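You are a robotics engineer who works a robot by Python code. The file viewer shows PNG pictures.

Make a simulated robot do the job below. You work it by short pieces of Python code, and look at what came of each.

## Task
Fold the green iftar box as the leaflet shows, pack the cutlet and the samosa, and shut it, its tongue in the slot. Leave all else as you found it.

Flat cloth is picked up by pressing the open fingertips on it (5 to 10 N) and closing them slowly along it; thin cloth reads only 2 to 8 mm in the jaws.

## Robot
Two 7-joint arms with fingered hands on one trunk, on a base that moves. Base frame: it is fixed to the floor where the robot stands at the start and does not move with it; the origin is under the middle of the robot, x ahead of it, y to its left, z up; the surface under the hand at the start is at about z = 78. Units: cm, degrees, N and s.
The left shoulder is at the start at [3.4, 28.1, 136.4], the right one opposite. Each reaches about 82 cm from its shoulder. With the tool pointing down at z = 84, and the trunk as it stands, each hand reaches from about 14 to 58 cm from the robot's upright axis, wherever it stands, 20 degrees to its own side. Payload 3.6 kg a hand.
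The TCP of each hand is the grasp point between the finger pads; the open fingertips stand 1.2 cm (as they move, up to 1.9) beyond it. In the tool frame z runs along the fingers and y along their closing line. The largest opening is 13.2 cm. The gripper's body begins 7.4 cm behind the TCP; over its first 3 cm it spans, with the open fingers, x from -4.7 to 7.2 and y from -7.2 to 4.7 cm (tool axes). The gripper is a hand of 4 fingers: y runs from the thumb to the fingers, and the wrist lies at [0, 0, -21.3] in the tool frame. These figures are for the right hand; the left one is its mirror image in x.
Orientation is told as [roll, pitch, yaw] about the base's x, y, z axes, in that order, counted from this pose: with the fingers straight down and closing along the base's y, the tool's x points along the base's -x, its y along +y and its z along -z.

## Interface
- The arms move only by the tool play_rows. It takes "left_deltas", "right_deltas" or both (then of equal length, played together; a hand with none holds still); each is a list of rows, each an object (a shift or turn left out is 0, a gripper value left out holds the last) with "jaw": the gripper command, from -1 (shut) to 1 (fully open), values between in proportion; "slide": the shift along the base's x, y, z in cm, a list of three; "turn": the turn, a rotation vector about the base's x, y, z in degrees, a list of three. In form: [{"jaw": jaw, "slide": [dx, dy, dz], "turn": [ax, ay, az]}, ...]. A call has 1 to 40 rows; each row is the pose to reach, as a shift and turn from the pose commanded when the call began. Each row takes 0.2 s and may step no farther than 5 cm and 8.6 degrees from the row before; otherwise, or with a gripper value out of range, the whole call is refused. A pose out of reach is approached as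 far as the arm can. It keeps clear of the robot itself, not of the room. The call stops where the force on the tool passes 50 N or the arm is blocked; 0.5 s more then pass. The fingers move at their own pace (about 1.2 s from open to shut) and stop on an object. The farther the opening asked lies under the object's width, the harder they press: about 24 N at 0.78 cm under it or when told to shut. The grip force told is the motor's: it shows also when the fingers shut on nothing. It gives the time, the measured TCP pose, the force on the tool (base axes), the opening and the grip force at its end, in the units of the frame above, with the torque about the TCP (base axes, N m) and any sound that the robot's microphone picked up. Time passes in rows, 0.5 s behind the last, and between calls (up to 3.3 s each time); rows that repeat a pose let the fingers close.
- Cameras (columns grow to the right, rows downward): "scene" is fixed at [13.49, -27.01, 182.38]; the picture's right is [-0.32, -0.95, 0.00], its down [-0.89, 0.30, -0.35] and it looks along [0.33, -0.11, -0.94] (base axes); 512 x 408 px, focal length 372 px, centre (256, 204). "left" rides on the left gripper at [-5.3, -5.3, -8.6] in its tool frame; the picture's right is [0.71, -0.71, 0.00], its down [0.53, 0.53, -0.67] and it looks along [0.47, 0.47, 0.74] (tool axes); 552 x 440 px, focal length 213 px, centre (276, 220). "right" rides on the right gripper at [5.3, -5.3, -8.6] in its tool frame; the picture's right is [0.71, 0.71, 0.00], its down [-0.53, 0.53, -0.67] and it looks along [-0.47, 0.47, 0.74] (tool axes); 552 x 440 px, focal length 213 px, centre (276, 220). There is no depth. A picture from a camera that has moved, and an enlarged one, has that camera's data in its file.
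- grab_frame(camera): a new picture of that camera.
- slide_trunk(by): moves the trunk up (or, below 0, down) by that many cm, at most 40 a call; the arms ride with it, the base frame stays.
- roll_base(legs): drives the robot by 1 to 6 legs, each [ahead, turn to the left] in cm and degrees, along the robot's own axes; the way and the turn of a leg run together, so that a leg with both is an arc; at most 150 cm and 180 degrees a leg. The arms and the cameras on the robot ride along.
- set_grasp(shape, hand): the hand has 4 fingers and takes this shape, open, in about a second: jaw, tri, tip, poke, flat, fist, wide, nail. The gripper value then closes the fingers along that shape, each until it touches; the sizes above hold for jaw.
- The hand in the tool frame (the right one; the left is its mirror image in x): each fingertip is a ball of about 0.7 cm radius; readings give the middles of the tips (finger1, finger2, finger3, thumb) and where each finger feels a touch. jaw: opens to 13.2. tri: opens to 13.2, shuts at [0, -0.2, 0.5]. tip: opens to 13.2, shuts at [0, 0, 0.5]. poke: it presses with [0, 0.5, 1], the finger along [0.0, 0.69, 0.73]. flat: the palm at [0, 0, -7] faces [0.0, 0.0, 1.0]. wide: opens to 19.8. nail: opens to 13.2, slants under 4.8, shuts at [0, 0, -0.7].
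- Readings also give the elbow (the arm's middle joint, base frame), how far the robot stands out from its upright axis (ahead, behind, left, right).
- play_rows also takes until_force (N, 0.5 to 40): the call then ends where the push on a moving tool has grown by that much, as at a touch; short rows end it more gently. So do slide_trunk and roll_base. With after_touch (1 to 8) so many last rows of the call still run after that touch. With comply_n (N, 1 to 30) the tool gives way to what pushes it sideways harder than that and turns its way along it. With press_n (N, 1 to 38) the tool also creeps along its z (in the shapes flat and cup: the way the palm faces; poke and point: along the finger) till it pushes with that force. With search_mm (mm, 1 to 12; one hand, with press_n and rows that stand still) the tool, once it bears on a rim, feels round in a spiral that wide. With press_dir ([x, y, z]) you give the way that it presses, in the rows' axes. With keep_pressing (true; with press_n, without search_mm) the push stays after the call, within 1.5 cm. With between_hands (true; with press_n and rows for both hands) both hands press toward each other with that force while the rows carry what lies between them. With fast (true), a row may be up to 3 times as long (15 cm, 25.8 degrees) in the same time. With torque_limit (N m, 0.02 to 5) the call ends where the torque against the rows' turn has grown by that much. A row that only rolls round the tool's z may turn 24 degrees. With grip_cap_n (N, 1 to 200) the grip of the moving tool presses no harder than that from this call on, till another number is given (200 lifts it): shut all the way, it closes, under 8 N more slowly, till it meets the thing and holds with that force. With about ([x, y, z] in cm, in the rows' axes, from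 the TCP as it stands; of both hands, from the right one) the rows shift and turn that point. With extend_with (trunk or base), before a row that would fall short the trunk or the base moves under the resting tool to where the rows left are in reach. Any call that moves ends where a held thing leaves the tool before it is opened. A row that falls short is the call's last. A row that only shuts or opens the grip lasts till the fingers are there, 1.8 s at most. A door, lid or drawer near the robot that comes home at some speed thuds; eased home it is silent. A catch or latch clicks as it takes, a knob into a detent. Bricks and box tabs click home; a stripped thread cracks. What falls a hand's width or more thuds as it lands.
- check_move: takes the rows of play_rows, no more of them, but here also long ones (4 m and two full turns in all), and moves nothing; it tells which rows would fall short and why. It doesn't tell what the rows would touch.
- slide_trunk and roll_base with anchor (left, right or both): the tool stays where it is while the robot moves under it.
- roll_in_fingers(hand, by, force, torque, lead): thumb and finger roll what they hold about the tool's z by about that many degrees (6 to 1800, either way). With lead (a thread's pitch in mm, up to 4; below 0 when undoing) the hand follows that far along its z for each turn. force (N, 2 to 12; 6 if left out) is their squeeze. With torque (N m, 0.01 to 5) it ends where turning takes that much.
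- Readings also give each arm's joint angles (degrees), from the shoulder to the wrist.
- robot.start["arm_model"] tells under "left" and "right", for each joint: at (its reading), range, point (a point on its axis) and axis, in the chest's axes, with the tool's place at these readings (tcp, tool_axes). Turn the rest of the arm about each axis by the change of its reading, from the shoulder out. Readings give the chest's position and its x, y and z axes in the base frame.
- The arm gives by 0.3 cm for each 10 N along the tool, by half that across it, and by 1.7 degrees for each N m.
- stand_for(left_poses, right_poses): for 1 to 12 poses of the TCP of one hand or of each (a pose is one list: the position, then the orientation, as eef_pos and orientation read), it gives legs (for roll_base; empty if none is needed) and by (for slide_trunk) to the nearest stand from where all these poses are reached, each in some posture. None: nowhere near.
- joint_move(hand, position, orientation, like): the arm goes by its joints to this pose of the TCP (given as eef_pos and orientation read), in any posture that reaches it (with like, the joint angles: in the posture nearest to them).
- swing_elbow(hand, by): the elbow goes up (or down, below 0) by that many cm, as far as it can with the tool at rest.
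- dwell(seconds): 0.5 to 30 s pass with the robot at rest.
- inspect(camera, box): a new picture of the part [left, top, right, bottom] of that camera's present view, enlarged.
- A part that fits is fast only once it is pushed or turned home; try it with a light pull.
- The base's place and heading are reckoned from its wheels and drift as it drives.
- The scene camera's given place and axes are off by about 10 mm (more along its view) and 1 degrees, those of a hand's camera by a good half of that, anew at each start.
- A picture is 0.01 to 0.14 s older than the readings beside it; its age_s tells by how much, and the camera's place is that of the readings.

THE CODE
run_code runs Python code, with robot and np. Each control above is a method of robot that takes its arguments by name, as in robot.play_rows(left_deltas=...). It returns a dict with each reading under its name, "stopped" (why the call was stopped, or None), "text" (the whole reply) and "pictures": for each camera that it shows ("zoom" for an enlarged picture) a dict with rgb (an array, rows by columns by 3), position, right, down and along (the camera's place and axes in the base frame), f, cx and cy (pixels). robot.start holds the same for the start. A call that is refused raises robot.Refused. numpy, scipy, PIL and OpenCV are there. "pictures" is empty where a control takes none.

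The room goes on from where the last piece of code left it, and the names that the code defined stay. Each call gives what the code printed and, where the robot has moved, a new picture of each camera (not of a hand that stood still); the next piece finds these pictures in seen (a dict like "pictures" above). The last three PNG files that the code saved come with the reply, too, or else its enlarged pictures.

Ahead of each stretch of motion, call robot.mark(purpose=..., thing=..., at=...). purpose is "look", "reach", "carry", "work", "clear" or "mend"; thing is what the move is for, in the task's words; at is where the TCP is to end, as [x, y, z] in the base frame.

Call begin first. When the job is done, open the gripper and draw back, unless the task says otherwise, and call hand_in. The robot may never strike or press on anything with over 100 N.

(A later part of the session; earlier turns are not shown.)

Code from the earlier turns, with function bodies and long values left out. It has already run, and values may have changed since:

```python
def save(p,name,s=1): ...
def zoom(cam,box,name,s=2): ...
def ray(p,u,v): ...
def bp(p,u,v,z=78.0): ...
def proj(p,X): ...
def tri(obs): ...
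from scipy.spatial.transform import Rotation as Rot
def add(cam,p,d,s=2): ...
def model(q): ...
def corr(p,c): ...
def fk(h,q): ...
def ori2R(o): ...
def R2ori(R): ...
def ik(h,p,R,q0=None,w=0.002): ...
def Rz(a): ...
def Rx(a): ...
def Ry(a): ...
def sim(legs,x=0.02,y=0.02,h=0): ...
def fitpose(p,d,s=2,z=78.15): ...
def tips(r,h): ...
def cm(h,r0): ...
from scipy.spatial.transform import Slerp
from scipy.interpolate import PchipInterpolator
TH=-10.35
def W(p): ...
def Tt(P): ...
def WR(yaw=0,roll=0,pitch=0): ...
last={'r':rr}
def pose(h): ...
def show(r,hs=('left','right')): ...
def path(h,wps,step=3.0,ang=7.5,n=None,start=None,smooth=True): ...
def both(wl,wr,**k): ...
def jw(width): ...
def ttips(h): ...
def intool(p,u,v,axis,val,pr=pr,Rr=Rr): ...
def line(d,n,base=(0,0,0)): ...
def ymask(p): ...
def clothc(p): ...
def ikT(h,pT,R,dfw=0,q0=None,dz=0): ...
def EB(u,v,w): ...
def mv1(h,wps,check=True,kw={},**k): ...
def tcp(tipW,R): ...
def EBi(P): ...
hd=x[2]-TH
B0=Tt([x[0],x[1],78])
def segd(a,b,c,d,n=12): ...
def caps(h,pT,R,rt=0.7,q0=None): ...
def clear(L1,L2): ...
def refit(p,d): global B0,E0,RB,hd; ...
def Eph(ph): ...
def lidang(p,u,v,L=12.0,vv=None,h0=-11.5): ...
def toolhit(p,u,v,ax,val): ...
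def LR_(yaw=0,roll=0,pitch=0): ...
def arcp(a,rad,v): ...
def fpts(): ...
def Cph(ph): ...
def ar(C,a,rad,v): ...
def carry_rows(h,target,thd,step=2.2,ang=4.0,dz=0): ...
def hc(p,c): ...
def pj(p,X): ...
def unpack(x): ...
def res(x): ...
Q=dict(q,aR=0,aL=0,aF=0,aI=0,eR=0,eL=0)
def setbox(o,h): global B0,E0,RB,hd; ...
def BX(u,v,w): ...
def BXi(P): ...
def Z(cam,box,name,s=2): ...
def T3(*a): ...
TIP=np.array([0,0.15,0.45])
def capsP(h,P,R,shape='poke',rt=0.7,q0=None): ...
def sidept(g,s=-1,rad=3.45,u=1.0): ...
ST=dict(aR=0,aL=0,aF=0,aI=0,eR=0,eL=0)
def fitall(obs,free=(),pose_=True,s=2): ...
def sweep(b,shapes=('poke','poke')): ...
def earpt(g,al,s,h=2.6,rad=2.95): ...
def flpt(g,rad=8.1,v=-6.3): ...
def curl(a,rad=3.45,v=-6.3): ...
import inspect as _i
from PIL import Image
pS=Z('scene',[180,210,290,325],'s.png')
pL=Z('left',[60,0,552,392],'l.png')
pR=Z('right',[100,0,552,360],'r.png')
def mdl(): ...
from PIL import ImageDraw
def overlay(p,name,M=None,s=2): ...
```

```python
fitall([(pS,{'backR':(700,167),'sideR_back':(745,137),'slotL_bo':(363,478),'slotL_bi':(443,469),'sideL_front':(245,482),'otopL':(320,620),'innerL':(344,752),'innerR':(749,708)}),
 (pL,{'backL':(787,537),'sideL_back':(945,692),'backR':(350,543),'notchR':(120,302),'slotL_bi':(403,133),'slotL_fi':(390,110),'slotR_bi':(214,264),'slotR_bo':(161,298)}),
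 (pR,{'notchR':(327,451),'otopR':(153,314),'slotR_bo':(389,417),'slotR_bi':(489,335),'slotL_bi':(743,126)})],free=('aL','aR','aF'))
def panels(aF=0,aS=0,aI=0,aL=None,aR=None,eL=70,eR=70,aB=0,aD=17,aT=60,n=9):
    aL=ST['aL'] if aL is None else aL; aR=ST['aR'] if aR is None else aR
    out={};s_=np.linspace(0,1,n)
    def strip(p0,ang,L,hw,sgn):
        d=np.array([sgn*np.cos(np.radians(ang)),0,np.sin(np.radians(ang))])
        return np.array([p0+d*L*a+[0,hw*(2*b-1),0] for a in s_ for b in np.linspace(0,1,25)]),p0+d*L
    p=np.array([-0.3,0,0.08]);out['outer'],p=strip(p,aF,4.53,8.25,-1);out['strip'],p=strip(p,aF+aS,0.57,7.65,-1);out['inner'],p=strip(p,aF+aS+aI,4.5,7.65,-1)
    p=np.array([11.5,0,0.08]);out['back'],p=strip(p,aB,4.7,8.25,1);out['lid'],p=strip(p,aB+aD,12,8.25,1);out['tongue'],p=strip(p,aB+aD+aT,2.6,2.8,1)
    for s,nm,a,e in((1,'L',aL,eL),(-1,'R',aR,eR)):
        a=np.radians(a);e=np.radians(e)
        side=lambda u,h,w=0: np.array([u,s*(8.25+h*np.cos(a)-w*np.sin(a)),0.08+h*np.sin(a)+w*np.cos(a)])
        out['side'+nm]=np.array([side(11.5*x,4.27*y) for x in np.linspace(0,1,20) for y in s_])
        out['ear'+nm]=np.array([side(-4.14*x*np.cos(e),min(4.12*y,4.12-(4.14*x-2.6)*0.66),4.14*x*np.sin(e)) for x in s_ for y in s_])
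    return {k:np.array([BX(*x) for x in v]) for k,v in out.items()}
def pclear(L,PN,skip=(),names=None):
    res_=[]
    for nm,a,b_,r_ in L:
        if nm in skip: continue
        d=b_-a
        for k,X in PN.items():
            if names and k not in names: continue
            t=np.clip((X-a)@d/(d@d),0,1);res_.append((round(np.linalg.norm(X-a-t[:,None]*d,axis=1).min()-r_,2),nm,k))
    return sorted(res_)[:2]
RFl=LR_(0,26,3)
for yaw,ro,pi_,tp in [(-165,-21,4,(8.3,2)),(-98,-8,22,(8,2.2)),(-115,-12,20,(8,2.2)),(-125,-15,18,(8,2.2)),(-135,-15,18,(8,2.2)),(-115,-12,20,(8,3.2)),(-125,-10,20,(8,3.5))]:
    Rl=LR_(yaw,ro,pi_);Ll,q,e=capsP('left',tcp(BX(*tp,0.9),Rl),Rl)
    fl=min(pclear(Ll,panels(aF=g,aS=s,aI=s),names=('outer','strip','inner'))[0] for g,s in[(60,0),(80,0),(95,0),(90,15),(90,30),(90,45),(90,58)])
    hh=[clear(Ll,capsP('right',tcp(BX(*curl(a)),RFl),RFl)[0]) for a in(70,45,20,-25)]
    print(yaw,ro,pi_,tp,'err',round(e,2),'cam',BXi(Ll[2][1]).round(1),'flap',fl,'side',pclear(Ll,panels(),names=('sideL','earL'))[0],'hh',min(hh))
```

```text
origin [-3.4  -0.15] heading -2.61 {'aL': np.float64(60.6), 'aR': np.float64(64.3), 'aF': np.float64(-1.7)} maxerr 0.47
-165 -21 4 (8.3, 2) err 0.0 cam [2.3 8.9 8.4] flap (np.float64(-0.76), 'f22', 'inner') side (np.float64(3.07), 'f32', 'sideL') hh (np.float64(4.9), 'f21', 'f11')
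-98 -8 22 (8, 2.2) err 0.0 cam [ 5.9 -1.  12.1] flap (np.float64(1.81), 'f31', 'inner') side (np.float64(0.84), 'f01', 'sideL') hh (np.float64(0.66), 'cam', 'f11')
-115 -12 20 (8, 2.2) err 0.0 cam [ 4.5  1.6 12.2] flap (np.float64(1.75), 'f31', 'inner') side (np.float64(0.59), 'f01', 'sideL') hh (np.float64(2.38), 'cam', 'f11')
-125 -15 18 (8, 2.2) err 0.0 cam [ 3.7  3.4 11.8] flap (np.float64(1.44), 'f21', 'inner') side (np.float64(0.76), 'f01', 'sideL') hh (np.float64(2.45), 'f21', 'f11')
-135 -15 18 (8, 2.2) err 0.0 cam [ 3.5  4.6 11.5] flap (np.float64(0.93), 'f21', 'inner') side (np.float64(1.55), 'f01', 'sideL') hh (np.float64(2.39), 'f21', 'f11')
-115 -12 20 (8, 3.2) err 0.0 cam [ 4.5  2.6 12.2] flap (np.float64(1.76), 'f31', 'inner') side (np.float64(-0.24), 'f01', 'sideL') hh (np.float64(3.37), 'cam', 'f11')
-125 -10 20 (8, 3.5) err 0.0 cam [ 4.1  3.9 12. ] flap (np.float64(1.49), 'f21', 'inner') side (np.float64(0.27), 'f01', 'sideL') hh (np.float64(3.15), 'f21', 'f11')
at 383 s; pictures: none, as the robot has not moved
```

```python
RH2=LR_(-120,-12,20);RFl=LR_(0,26,3)
pl,Rl=pose('left');pr,Rr=pose('right')
tl=BXi(pl+Rl@TIP);tr=BXi(pr+Rr@TIP);print(tl,tr)
def mid(Ra,Rb,s): return Slerp([0,1],Rot.from_matrix([Ra,Rb]))(s).as_matrix()
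def rows_from(h,tipsB,Rs,jaws=None):
    p0,R0_=pose(h);out=[]
    for i,(t,R) in enumerate(zip(tipsB,Rs)):
        rw={'slide':[float(x) for x in tcp(BX(*t),R)-p0],'turn':[float(x) for x in Rot.from_matrix(R@R0_.T).as_rotvec(degrees=True)]}
        if jaws is not None and jaws[i] is not None: rw['jaw']=float(jaws[i])
        out.append(rw)
    return out
def spl(keys,N):
    ks=np.array([k[0] for k in keys],float);P=np.array([k[1] for k in keys],float)
    ts=np.arange(1,N+1)
    return PchipInterpolator(ks,P)(ts),Slerp(ks,Rot.from_matrix([k[2] for k in keys]))(ts).as_matrix()
N=14
kr=[(0,tr,Rr),(2,(-0.7,-6.6,3.5),mid(Rr,RFl,0.08)),(4,(-3.2,-7.2,3.7),mid(Rr,RFl,0.24)),(8,(-6.6,-9.6,2.6),mid(Rr,RFl,0.58)),(11,(-8.1,-10.3,0.3),mid(Rr,RFl,0.83)),(14,(-8.3,-9.4,-1.4),RFl)]
kl=[(0,tl,Rl),(3,tl,Rl),(5,tl+[0,0,0.9],mid(Rl,RH2,0.08)),(12,(8.0,2.0,1.7),mid(Rl,RH2,0.95)),(14,(8.0,2.0,1.25),RH2)]
b=dict(left_deltas=rows_from('left',*spl(kl,N)),right_deltas=rows_from('right',*spl(kr,N)))
print(robot.check_move(**b)['text'][:400]);print(sweep(b))
Ps,Rs=spl(kr,N)
for t,R in zip(Ps,Rs): print(t.round(1),pclear(capsP('right',tcp(BX(*t),R),R)[0],panels(),names=('outer','strip','inner','sideR','earR')))
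Ps,Rs=spl(kl,N)
print(min(pclear(capsP('left',tcp(BX(*t),R),R)[0],panels(),names=('sideL','earL','lid'))[0] for t,R in zip(Ps,Rs)))
```

```text
[7.51 1.83 1.24] [ 1.53 -6.8   3.35]
every row is in reach
left fingertips at the last pose, as now bent (base frame): [[41.3, -28.1, 82.3], [43.8, -28.0, 81.2], [43.5, -25.3, 81.0], [41.0, -27.0, 78.6]]
right fingertips at the last pose, as now bent (base frame): [[21.0, -36.2, 79.4], [23.3, -35.0, 80.1], [24.7, -37.1, 79.2], [23.1, -35.2, 76.3]]
(np.float64(4.28), 'f21', 'f01')
[ 0.4 -6.6  3.4] [(np.float64(-0.78), 'f31', 'earR'), (np.float64(-0.53), 'f30', 'earR')]
[-0.7 -6.6  3.5] [(np.float64(-0.82), 'f30', 'earR'), (np.float64(-0.24), 'f31', 'earR')]
[-2.  -6.8  3.6] [(np.float64(-0.02), 'f30', 'earR'), (np.float64(1.02), 'f31', 'earR')]
[-3.2 -7.2  3.7] [(np.float64(1.22), 'f30', 'earR'), (np.float64(1.69), 'f10', 'earR')]
[-4.2 -7.7  3.6] [(np.float64(2.04), 'f10', 'earR'), (np.float64(2.11), 'f11', 'earR')]
[-5.1 -8.4  3.4] [(np.float64(2.34), 'f30', 'outer'), (np.float64(2.35), 'f10', 'earR')]
[-5.9 -9.1  3. ] [(np.float64(2.29), 'f30', 'outer'), (np.float64(2.32), 'f30', 'inner')]
[-6.6 -9.6  2.6] [(np.float64(2.24), 'f30', 'inner'), (np.float64(2.41), 'f30', 'outer')]
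[-7.2 -9.9  2. ] [(np.float64(2.01), 'f30', 'inner'), (np.float64(2.53), 'f30', 'strip')]
[ -7.8 -10.2   1.1] [(np.float64(1.79), 'f30', 'inner'), (np.float64(2.69), 'f30', 'strip')]
[ -8.1 -10.3   0.3] [(np.float64(1.71), 'f30', 'inner'), (np.float64(2.84), 'f30', 'strip')]
[ -8.2 -10.2  -0.3] [(np.float64(1.62), 'f30', 'inner'), (np.float64(2.86), 'f30', 'strip')]
[-8.3 -9.9 -0.9] [(np.float64(1.49), 'f30', 'inner'), (np.float64(2.26), 'f10', 'inner')]
[-8.3 -9.4 -1.4] [(np.float64(1.34), 'f30', 'inner'), (np.float64(1.6), 'f10', 'inner')]
(np.float64(1.09), 'f01', 'sideL')
at 383 s; pictures: scene
```

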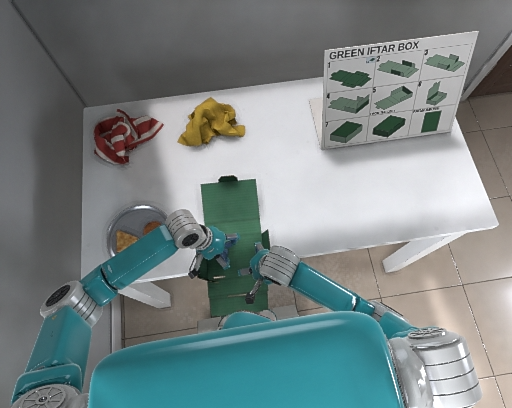

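```python
r=last['r'];print(r['left_fingertips'],r['right_fingertips']);print([BXi(t).round(2) for t in tips(r,'left')])
```

```text
[[-1.97, 0.03, -2.7], [0.0, 1.9, -2.71], [1.86, 0.03, -2.64], [-0.06, -0.23, 0.61]] [[1.9, -0.02, -2.66], [-0.03, 1.93, -2.66], [-1.88, 0.01, -2.76], [-0.03, 0.03, 0.62]]
[array([5.74, 2.56, 4.43]), array([8.2 , 1.45, 4.77]), array([9.37, 3.6 , 3.78]), array([7.32, 2.09, 0.98])]
at 383 s; pictures: none, as the robot has not moved
```

```python
robot.mark(purpose='reach',thing='front wall of the box',at=[float(x) for x in tcp(BX(-8.3,-9.4,-1.4),RFl)])
r=robot.play_rows(**b);show(r);print([BXi(t).round(2) for t in tips(r,'left')][3],[BXi(t).round(2) for t in tips(r,'right')][3])
pS=Z('scene',[180,210,290,325],'s.png');pL=Z('left',[0,0,552,440],'l.png');pR=Z('right',[0,0,552,440],'r.png')
overlay(pS,'s.png');overlay(pL,'l.png');overlay(pR,'r.png')
```

```text
t 386.1 stopped: None
  left T [4.49 2.02 1.41] ori [-13.2, -20.1, -128.6] F [-0.75  1.9   7.2 ] w 0.03 g 0.0 q [ 43.  11. -49.  75.  62. -97.  26.]
  right T [-12.09  -9.6   -1.12] ori [26.3, 3.1, -13.0] F [-0.72 -0.54  0.1 ] w 0.0 g 0.1 q [ 15.  40. -66. 127.  37. -68. -12.]
  > left_touch: [-, -, -, [0.44, 0.0, 1.19]]
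  > left joints allow a turn about the tool's z of: [200.0, -160.0]
  > right joints allow a turn about the tool's z of: [190.0, -280.0]
[7.77 2.42 0.99] [-8.24 -9.73 -1.73]
at 386 s; pictures: scene, right, left, s.png, l.png, r.png
```

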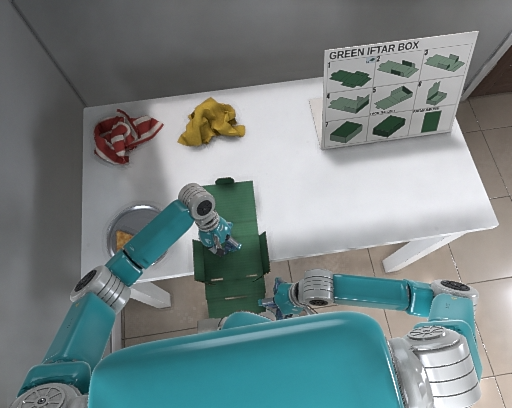

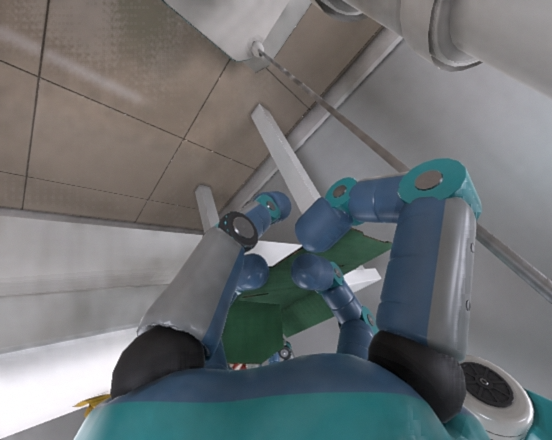

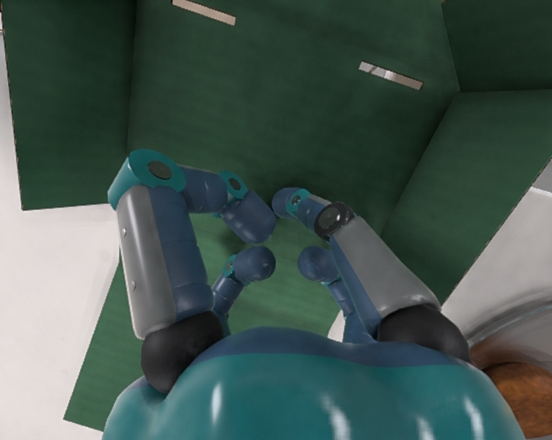

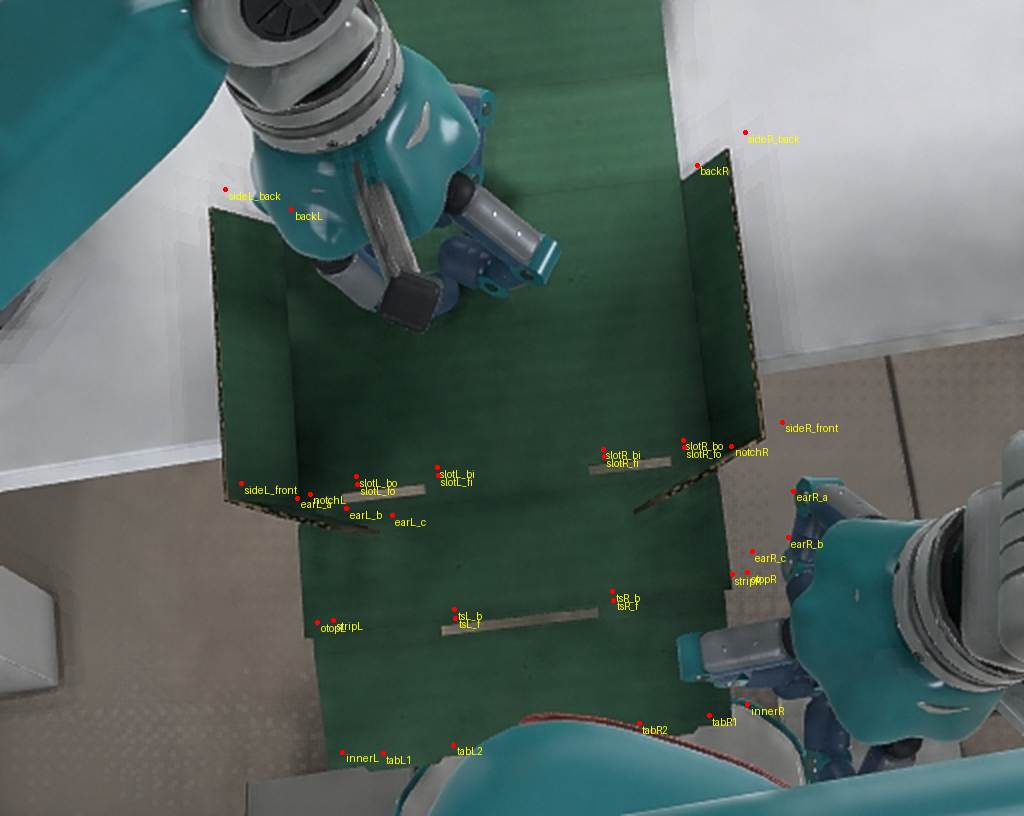

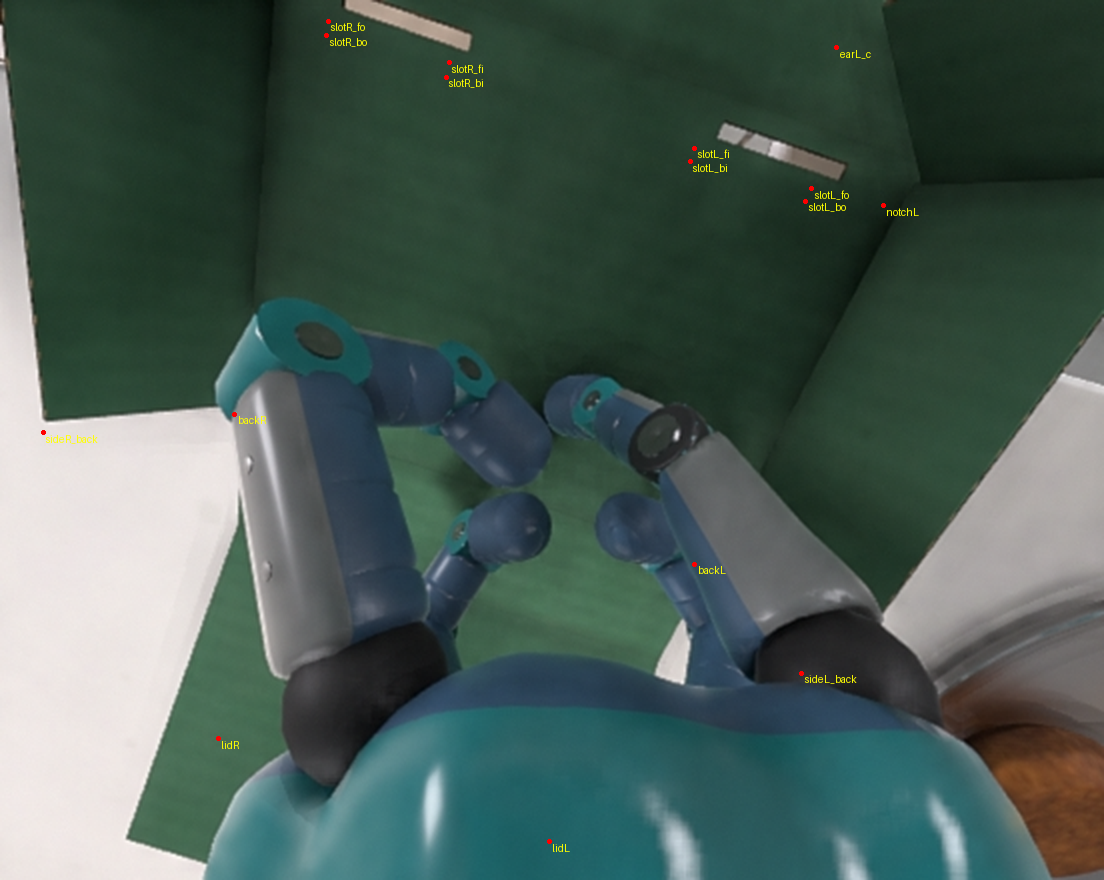

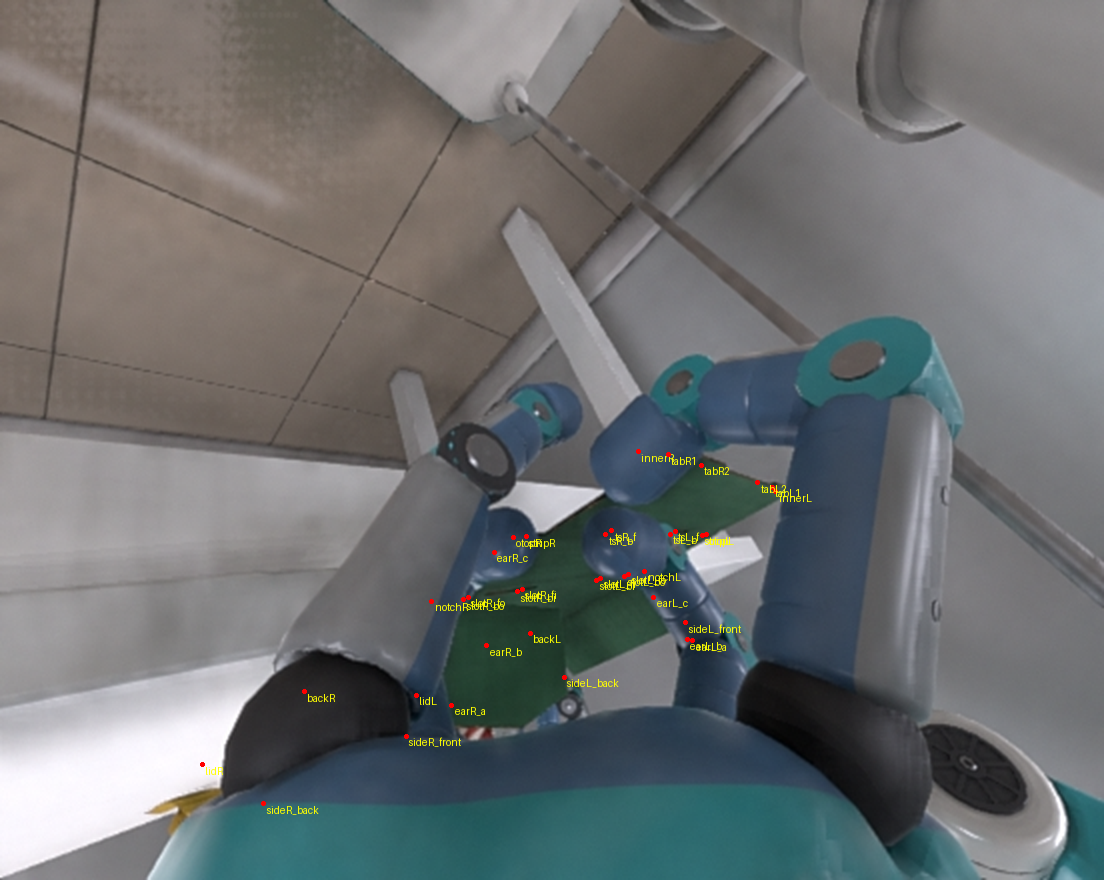

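```python
ST['eR']=68
fitall([(pS,{'backR':(682,181),'sideR_back':(728,149),'sideR_front':(764,438),'sideL_back':(210,208),'slotL_bo':(342,494),'slotL_bi':(424,485),'slotR_bi':(589,466),'slotR_bo':(670,457),'sideL_front':(226,501),'otopL':(304,638),'otopR':(732,589),'innerL':(330,770),'tsL_b':(442,627),'tsR_b':(597,609),'earR_c':(634,513),'earL_c':(380,533)}),
 (pL,{'sideR_back':(45,420),'notchL':(920,183),'slotL_bi':(717,137),'slotL_fi':(724,122),'slotL_bo':(840,181),'slotL_fo':(846,165),'slotR_bi':(469,51),'slotR_fi':(471,35)})],free=('aL','aR','aF','eL','eR'))
print([BXi(t).round(2) for t in tips(r,'left')][3],[BXi(t).round(2) for t in tips(r,'right')][3])
TIP=np.array([0,0.05,0.6])
pr,Rr=pose('right');tr=BXi(pr+Rr@TIP)
def flp(g,rad=8.3,v=-6.2): return flpt(g,rad,v)
kr=[(0,tr,Rr),(1,(-8.45,-8.0,-1.4),RFl),(2,(-8.5,-6.5,-1.2),RFl)]+[(3+i,flp(g),RFl) for i,g in enumerate([-2,8,20,33,46,58,69,78,83])]
Ps,Rs=spl(kr,len(kr)-1)
rows=rows_from('right',Ps,Rs)
print(robot.check_move(right_deltas=rows)['text'][:60],sweep(dict(right_deltas=rows)))
for t,R,g in zip(Ps,Rs,[0,0,4,14,26,39,52,64,75,84,89]): print(t.round(1),pclear(capsP('right',tcp(BX(*t),R),R)[0],panels(aF=g,eL=max(68,g),eR=max(68,g)),skip=('f30',),names=('outer','strip','inner','sideR','earR')))
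```

```text
origin [-4.02  0.42] heading -2.65 {'aL': np.float64(59.3), 'aR': np.float64(66.8), 'aF': np.float64(2.1), 'eL': np.float64(69.1), 'eR': np.float64(65.8)} maxerr 0.48
[8.4  1.89 0.99] [ -7.59 -10.28  -1.73]
every row is in reach
right fingertips at the last pose, as  (np.float64(5.57), 'cam', 'f11')
[-8.4 -8.  -1.4] [(np.float64(0.82), 'f20', 'outer'), (np.float64(0.83), 'f21', 'outer')]
[-8.5 -6.5 -1.2] [(np.float64(-0.52), 'f31', 'inner'), (np.float64(0.54), 'f20', 'outer')]
[-8.6 -6.2 -0.2] [(np.float64(-0.7), 'f31', 'inner'), (np.float64(0.93), 'f21', 'earR')]
[-8.5 -6.2  1.2] [(np.float64(-0.81), 'f31', 'inner'), (np.float64(0.81), 'f21', 'earR')]
[-8.1 -6.2  2.9] [(np.float64(-0.76), 'f31', 'inner'), (np.float64(0.89), 'f00', 'inner')]
[-7.3 -6.2  4.6] [(np.float64(-0.8), 'f31', 'inner'), (np.float64(0.95), 'f00', 'inner')]
[-6.1 -6.2  6.1] [(np.float64(-0.78), 'f31', 'inner'), (np.float64(1.14), 'f00', 'inner')]
[-4.7 -6.2  7.1] [(np.float64(-0.57), 'f31', 'inner'), (np.float64(1.18), 'f10', 'inner')]
[-3.3 -6.2  7.8] [(np.float64(-0.38), 'f31', 'inner'), (np.float64(1.03), 'f20', 'inner')]
[-2.  -6.2  8.2] [(np.float64(-0.22), 'f31', 'inner'), (np.float64(0.92), 'f20', 'inner')]
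[-1.3 -6.2  8.3] [(np.float64(-0.13), 'f31', 'inner'), (np.float64(0.9), 'f20', 'inner')]
at 386 s; pictures: scene
```

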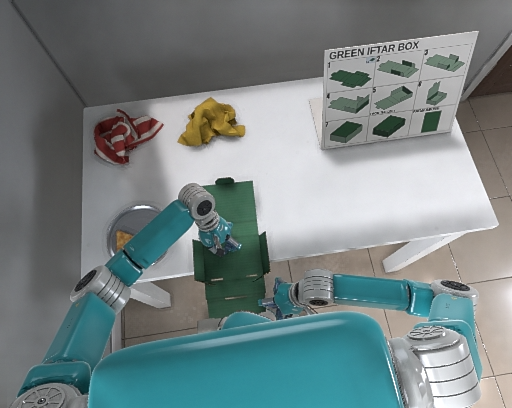

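```python
robot.mark(purpose='work',thing='front wall of the box',at=[float(x) for x in tcp(BX(*flp(83)),RFl)])
r=robot.play_rows(left_deltas=[{}]*4,press_n=10,press_dir=[0,0,-1],keep_pressing=True);show(r,['left'])
kr=[(0,tr,Rr),(1,(-8.3,-8.4,-1.5),RFl),(2,(-8.5,-6.8,-1.3),RFl)]+[(3+i,flp(g,v=v),RFl) for i,(g,v) in enumerate([(-2,-6.6),(8,-6.6),(20,-6.6),(33,-6.55),(46,-6.5),(58,-6.3),(69,-6.1),(78,-5.9),(83,-5.8)])]
Ps,Rs=spl(kr,len(kr)-1)
r=robot.play_rows(right_deltas=rows_from('right',Ps,Rs));show(r);print([BXi(t).round(2) for t in tips(r,'left')][3],[BXi(t).round(2) for t in tips(r,'right')][3])
pS=Z('scene',[180,210,290,325],'s.png');pL=Z('left',[0,0,552,440],'l.png');pR=Z('right',[0,0,552,440],'r.png')
```

```text
t 387.0 stopped: None
  left T [4.51 2.03 1.46] ori [-13.1, -20.1, -128.6] F [ 0.9  2.3 11.2] w 0.03 g 0.0 q [ 43.  11. -49.  75.  62. -97.  25.]
  > left_mean force: [-0.11, 2.09, 10.3]
  > left_touch: [-, -, -, [0.37, 0.11, 1.3]]
  > right_mean force: [-0.2, -0.11, -0.15]
  > left joints allow a turn about the tool's z of: [200.0, -160.0]
t 389.6 stopped: None
  left T [4.54 1.89 1.38] ori [-13.0, -20.1, -128.5] F [0.93 0.47 9.1 ] w 0.03 g 0.1 q [ 43.  11. -49.  75.  62. -97.  25.]
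  right T [-5.58 -5.57  8.77] ori [25.8, 3.1, -12.9] F [-0.76 -0.85 -0.1 ] w 0.0 g 0.0 q [ 30.  32. -56. 128.  51. -84.  -5.]
  > left_touch: [-, -, -, [0.37, 0.0, 1.29]]
  > right_touch: [-, -, -, [-0.72, -1.34, -1.03]]
  > right joints allow a turn about the tool's z of: [210.0, -310.0]
[8.38 1.8  0.84] [-1.33 -5.72  8.32]
at 390 s; pictures: scene, right, s.png, l.png, r.png
```

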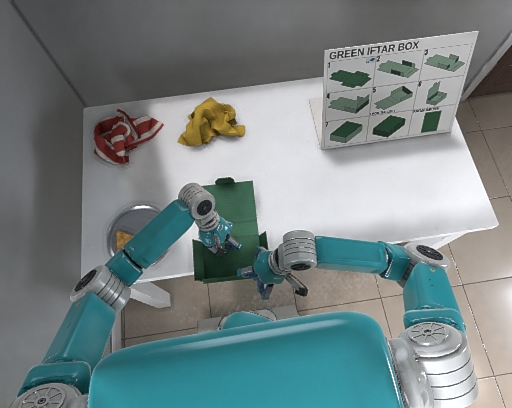

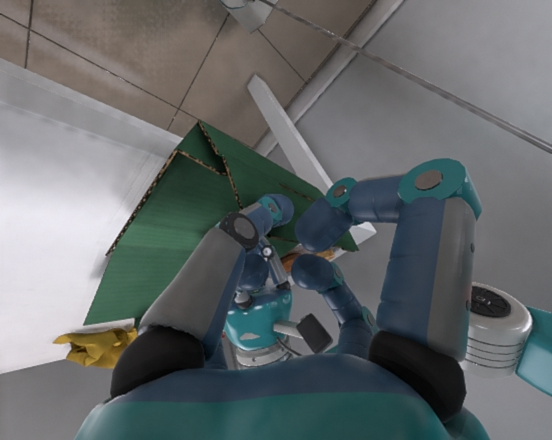

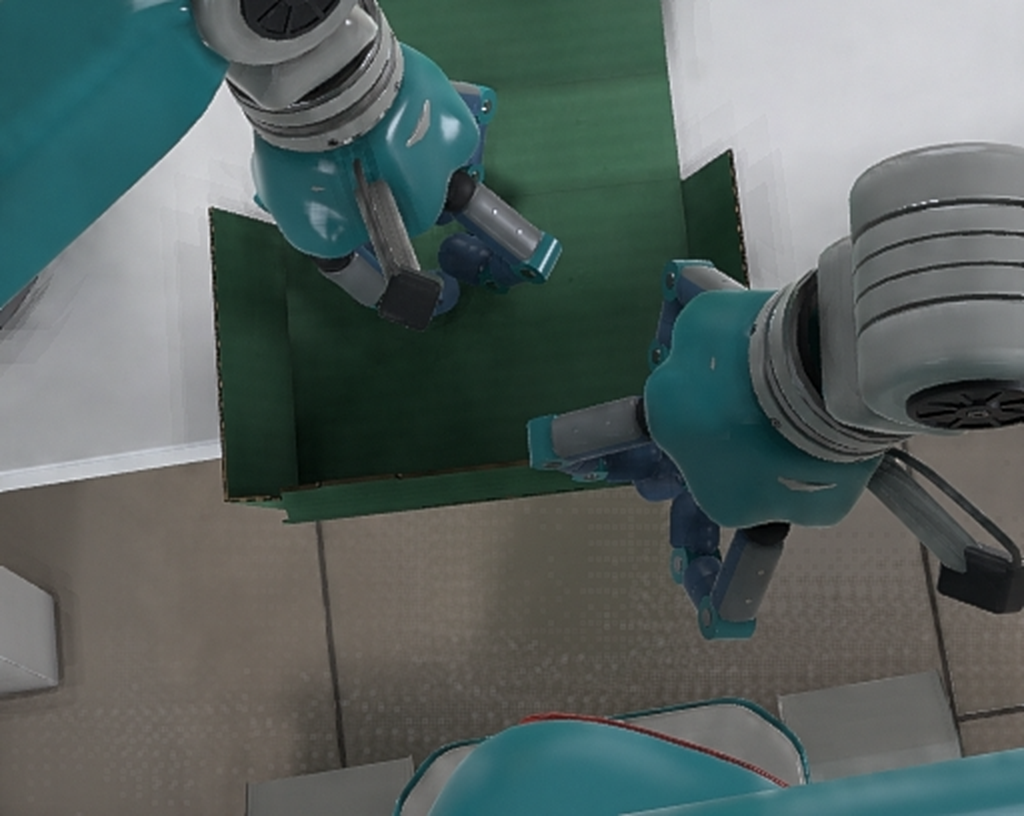

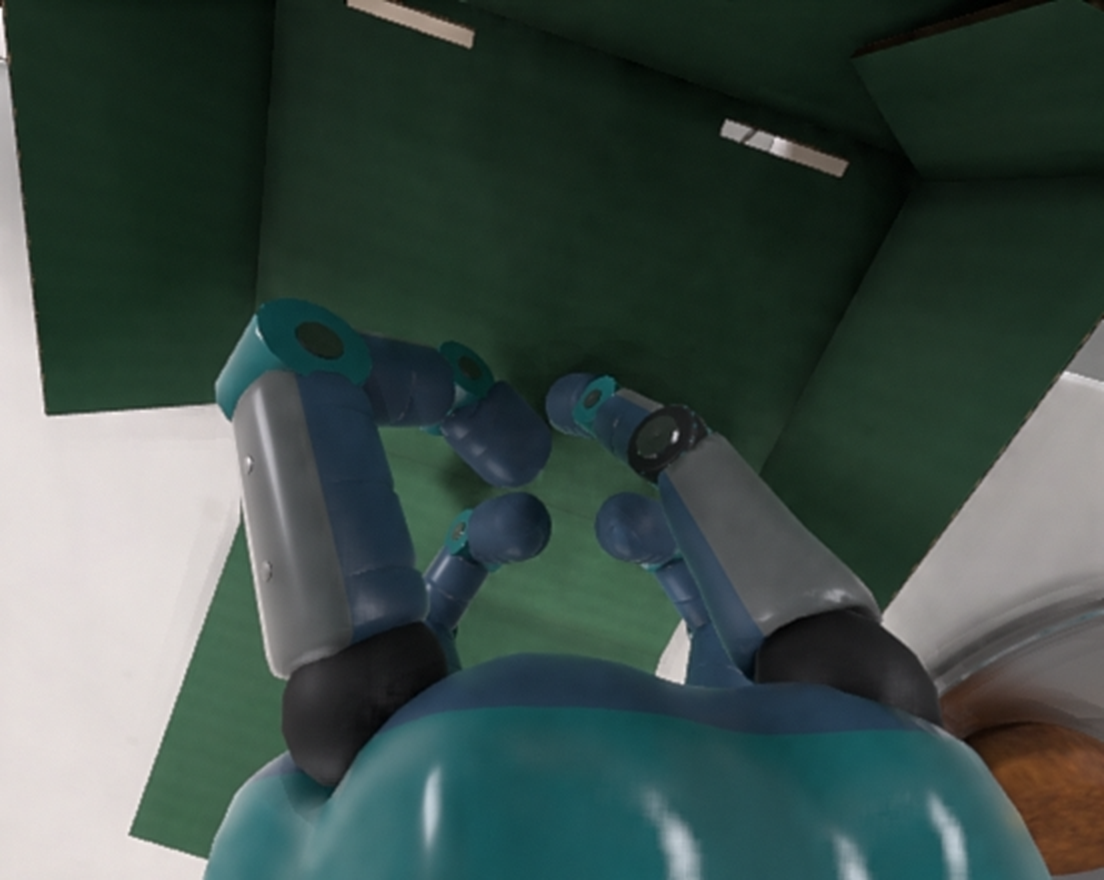

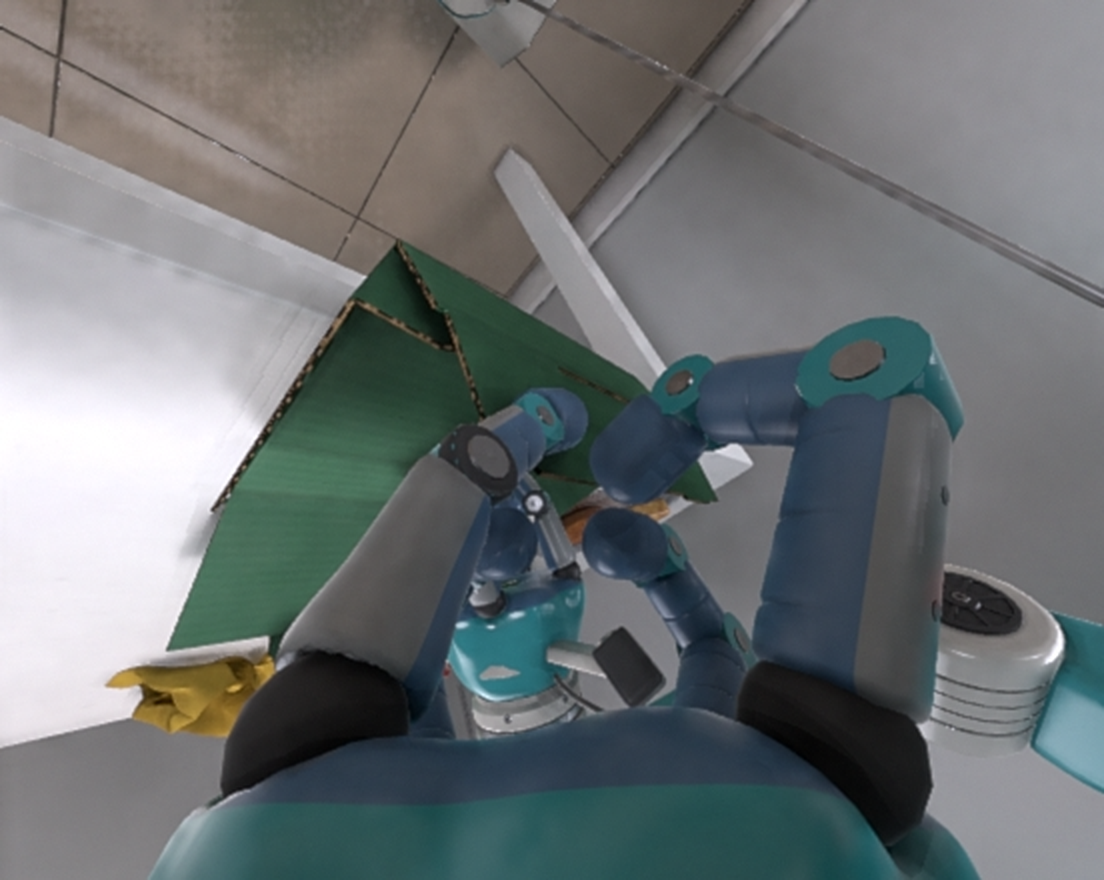

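```python
ST['aF']=80;ST['aI']=15
fitall([(pS,{'backR':(682,182),'sideR_back':(731,150),'sideL_back':(210,208),'sideL_front':(225,500),'otopL':(283,523),'innerL':(281,492)}),
 (pL,{'sideR_back':(47,414),'notchL':(920,179),'slotL_bi':(720,136),'slotL_fi':(726,120),'slotL_bo':(843,178),'slotL_fo':(849,161),'slotR_bi':(472,48),'slotR_fi':(474,32),'earL_c':(852,57)}),
 (pR,{'sideR_front':(354,299),'sideR_back':(212,512),'otopR':(438,308),'otopL':(717,502),'earR_a':(445,349)})],free=('aL','aR','aF','aI','eL','eR'))
pR2=Z('right',[160,100,300,250],'r.png');overlay(pR2,'r.png')
```

```text
origin [-4.09  0.5 ] heading -3.06 {'aL': np.float64(60.3), 'aR': np.float64(66.3), 'aF': np.float64(83.5), 'aI': np.float64(8.2), 'eL': np.float64(81.2), 'eR': np.float64(84.3)} maxerr 4.09
at 390 s; pictures: r.png
```

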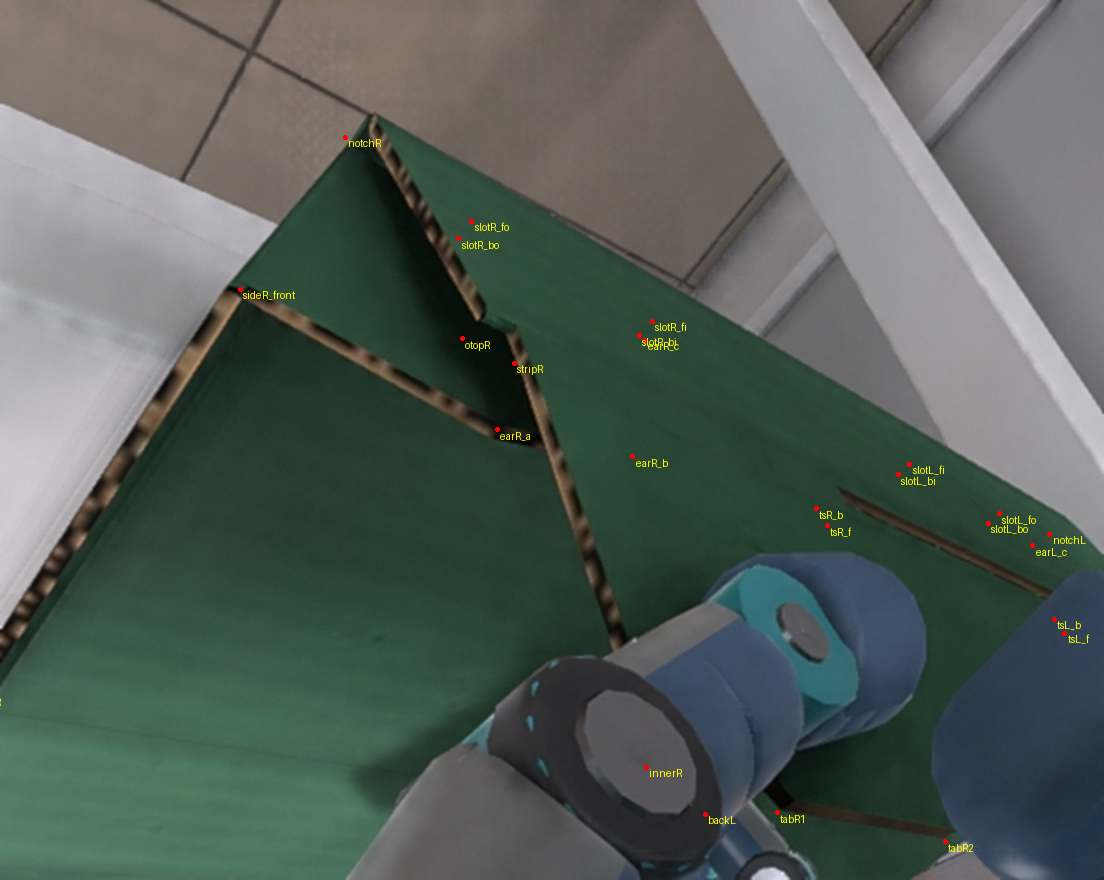

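```python
setbox(np.array([-4.03,0.45,0]),-2.9)
pr,Rr=pose('right');tr=BXi(pr+Rr@TIP);print(tr)
pts=[(-0.3,-5.8,8.3),(0.8,-5.8,8.1),(1.8,-5.7,7.6),(2.55,-5.6,6.85),(3.0,-5.5,6.0),(3.1,-5.4,5.2)]
rows=rows_from('right',pts,[RFl]*6)
print(robot.check_move(right_deltas=rows)['text'][:60],sweep(dict(right_deltas=rows)))
robot.mark(purpose='work',thing='inner front wall of the box',at=[float(x) for x in tcp(BX(*pts[-1]),RFl)])
r=robot.play_rows(right_deltas=rows);show(r);print([BXi(t).round(2) for t in tips(r,'left')][3],[BXi(t).round(2) for t in tips(r,'right')][3])
pS=Z('scene',[180,210,290,325],'s.png');pL=Z('left',[0,0,552,440],'l.png');pR=Z('right',[140,60,400,300],'r.png')
```

```text
[-1.28 -5.78  8.25]
every row is in reach
right fingertips at the last pose, as  (np.float64(1.68), 'cam', 'f11')
t 391.3 stopped: None
  left T [4.54 1.88 1.37] ori [-13.0, -20.1, -128.5] F [1.05 0.39 9.3 ] w 0.03 g 0.0 q [ 43.  11. -49.  75.  62. -97.  25.]
  right T [-1.19 -5.28  5.92] ori [26.2, 3.0, -12.8] F [-0.44 -0.38  2.9 ] w 0.0 g 0.2 q [ 32.  31. -55. 118.  54. -78. -14.]
  > left_touch: [-, -, -, [0.41, -0.01, 1.32]]
  > right_touch: [-, -, [-2.81, 0.11, -1.79], [-0.4, 0.17, 1.23]]
  > right joints allow a turn about the tool's z of: [190.0, -330.0]
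[8.39 1.8  0.83] [ 3.08 -5.24  5.47]
at 391 s; pictures: scene, right, s.png, l.png, r.png
```

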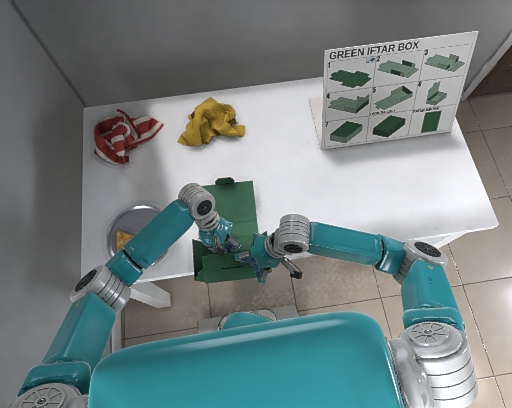

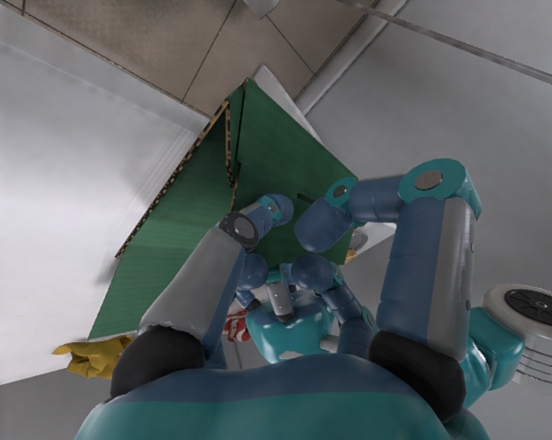

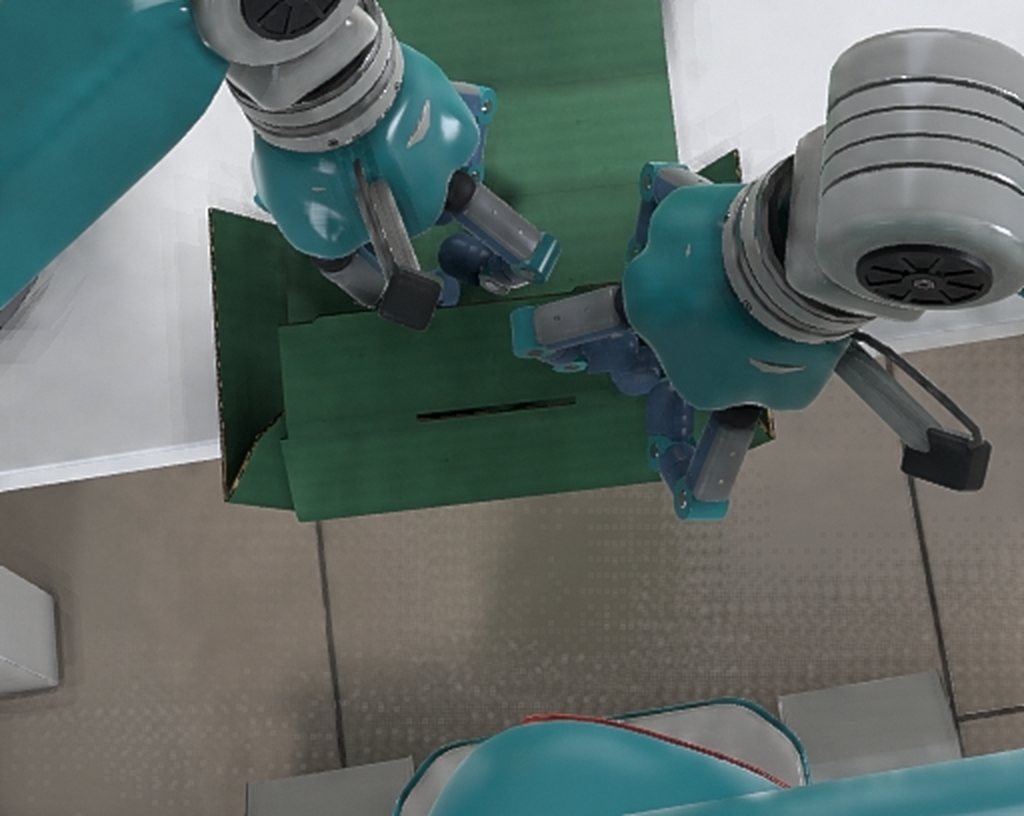

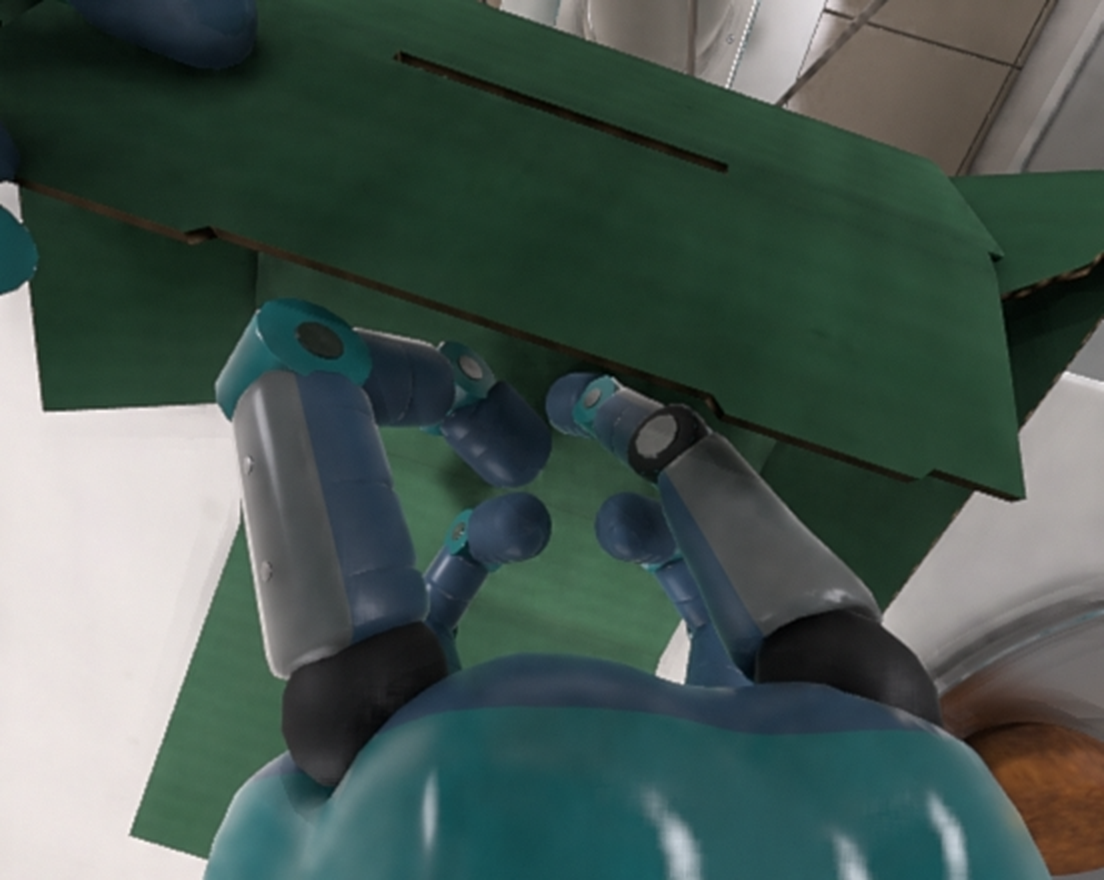

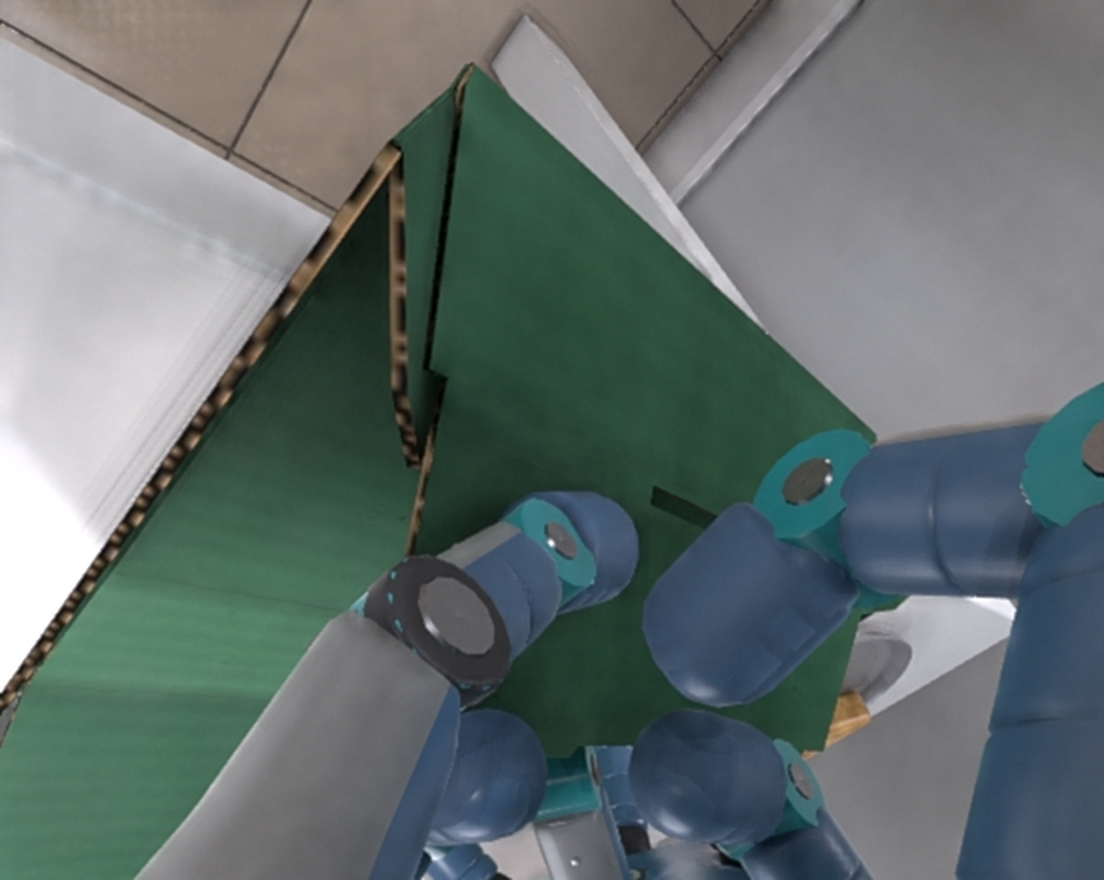

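```python
ST.update(aF=125,aI=10,eL=125,eR=125)
fitall([(pS,{'sideL_back':(210,208),'sideL_front':(226,501),'otopL':(279,439),'innerL':(279,326),'tabL1':(316,317),'tsL_b':(417,419),'tsR_b':(575,402),'sideR_front':(774,438),'sideR_back':(737,150)}),
 (pL,{'sideR_back':(44,410),'otopL':(1003,257),'innerL':(1024,497),'tabL1':(912,480),'tabL2':(716,412),'tabR2':(192,242),'tsL_b':(727,166),'tsR_b':(400,53)}),
 (pR,{'sideR_front':(394,146),'otopR':(428,371),'innerL':(822,750),'earR_a':(399,395),'earR_b':(412,462)})],free=('aL','aR','aF','aI','eR'))
for nm,a in {'otopL':((pS,279,439),(pL,1003,257)),'innerL':((pS,279,326),(pL,1024,497),(pR,822,750)),'footL':((pS,299,521),(pL,930,158),(pR,876,437)),'tsR':((pS,575,402),(pL,398,58),(pR,654,494))}.items(): print(nm,T3(*a))
print([BXi(t).round(2) for t in tips(r,'right')]);print([BXi(t).round(2) for t in tips(r,'left')])
```

```text
origin [-3.98  0.39] heading -2.94 {'aL': np.float64(57.7), 'aR': np.float64(62.3), 'aF': np.float64(122.3), 'aI': np.float64(15.8), 'eR': np.float64(142.9)} maxerr 0.38
otopL (array([2.03, 8.32, 3.94]), array([0.05, 0.05]))
innerL (array([5.5 , 7.75, 7.29]), array([0.09, 0.06, 0.09]))
footL (array([-0.52,  8.2 ,  0.17]), array([0.1 , 0.06, 0.05]))
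tsR (array([ 2.19, -2.97,  4.13]), array([0.09, 0.12, 0.12]))
[array([ 1.31, -6.72,  8.39]), array([ 3.27, -4.96,  9.15]), array([ 5.09, -6.71,  8.3 ]), array([ 3.03, -5.18,  5.47])]
[array([8.61, 0.8 , 4.51]), array([10.99,  1.57,  3.45]), array([10.12,  4.04,  3.14]), array([8.34, 1.86, 0.83])]
at 391 s; pictures: none, as the robot has not moved
```

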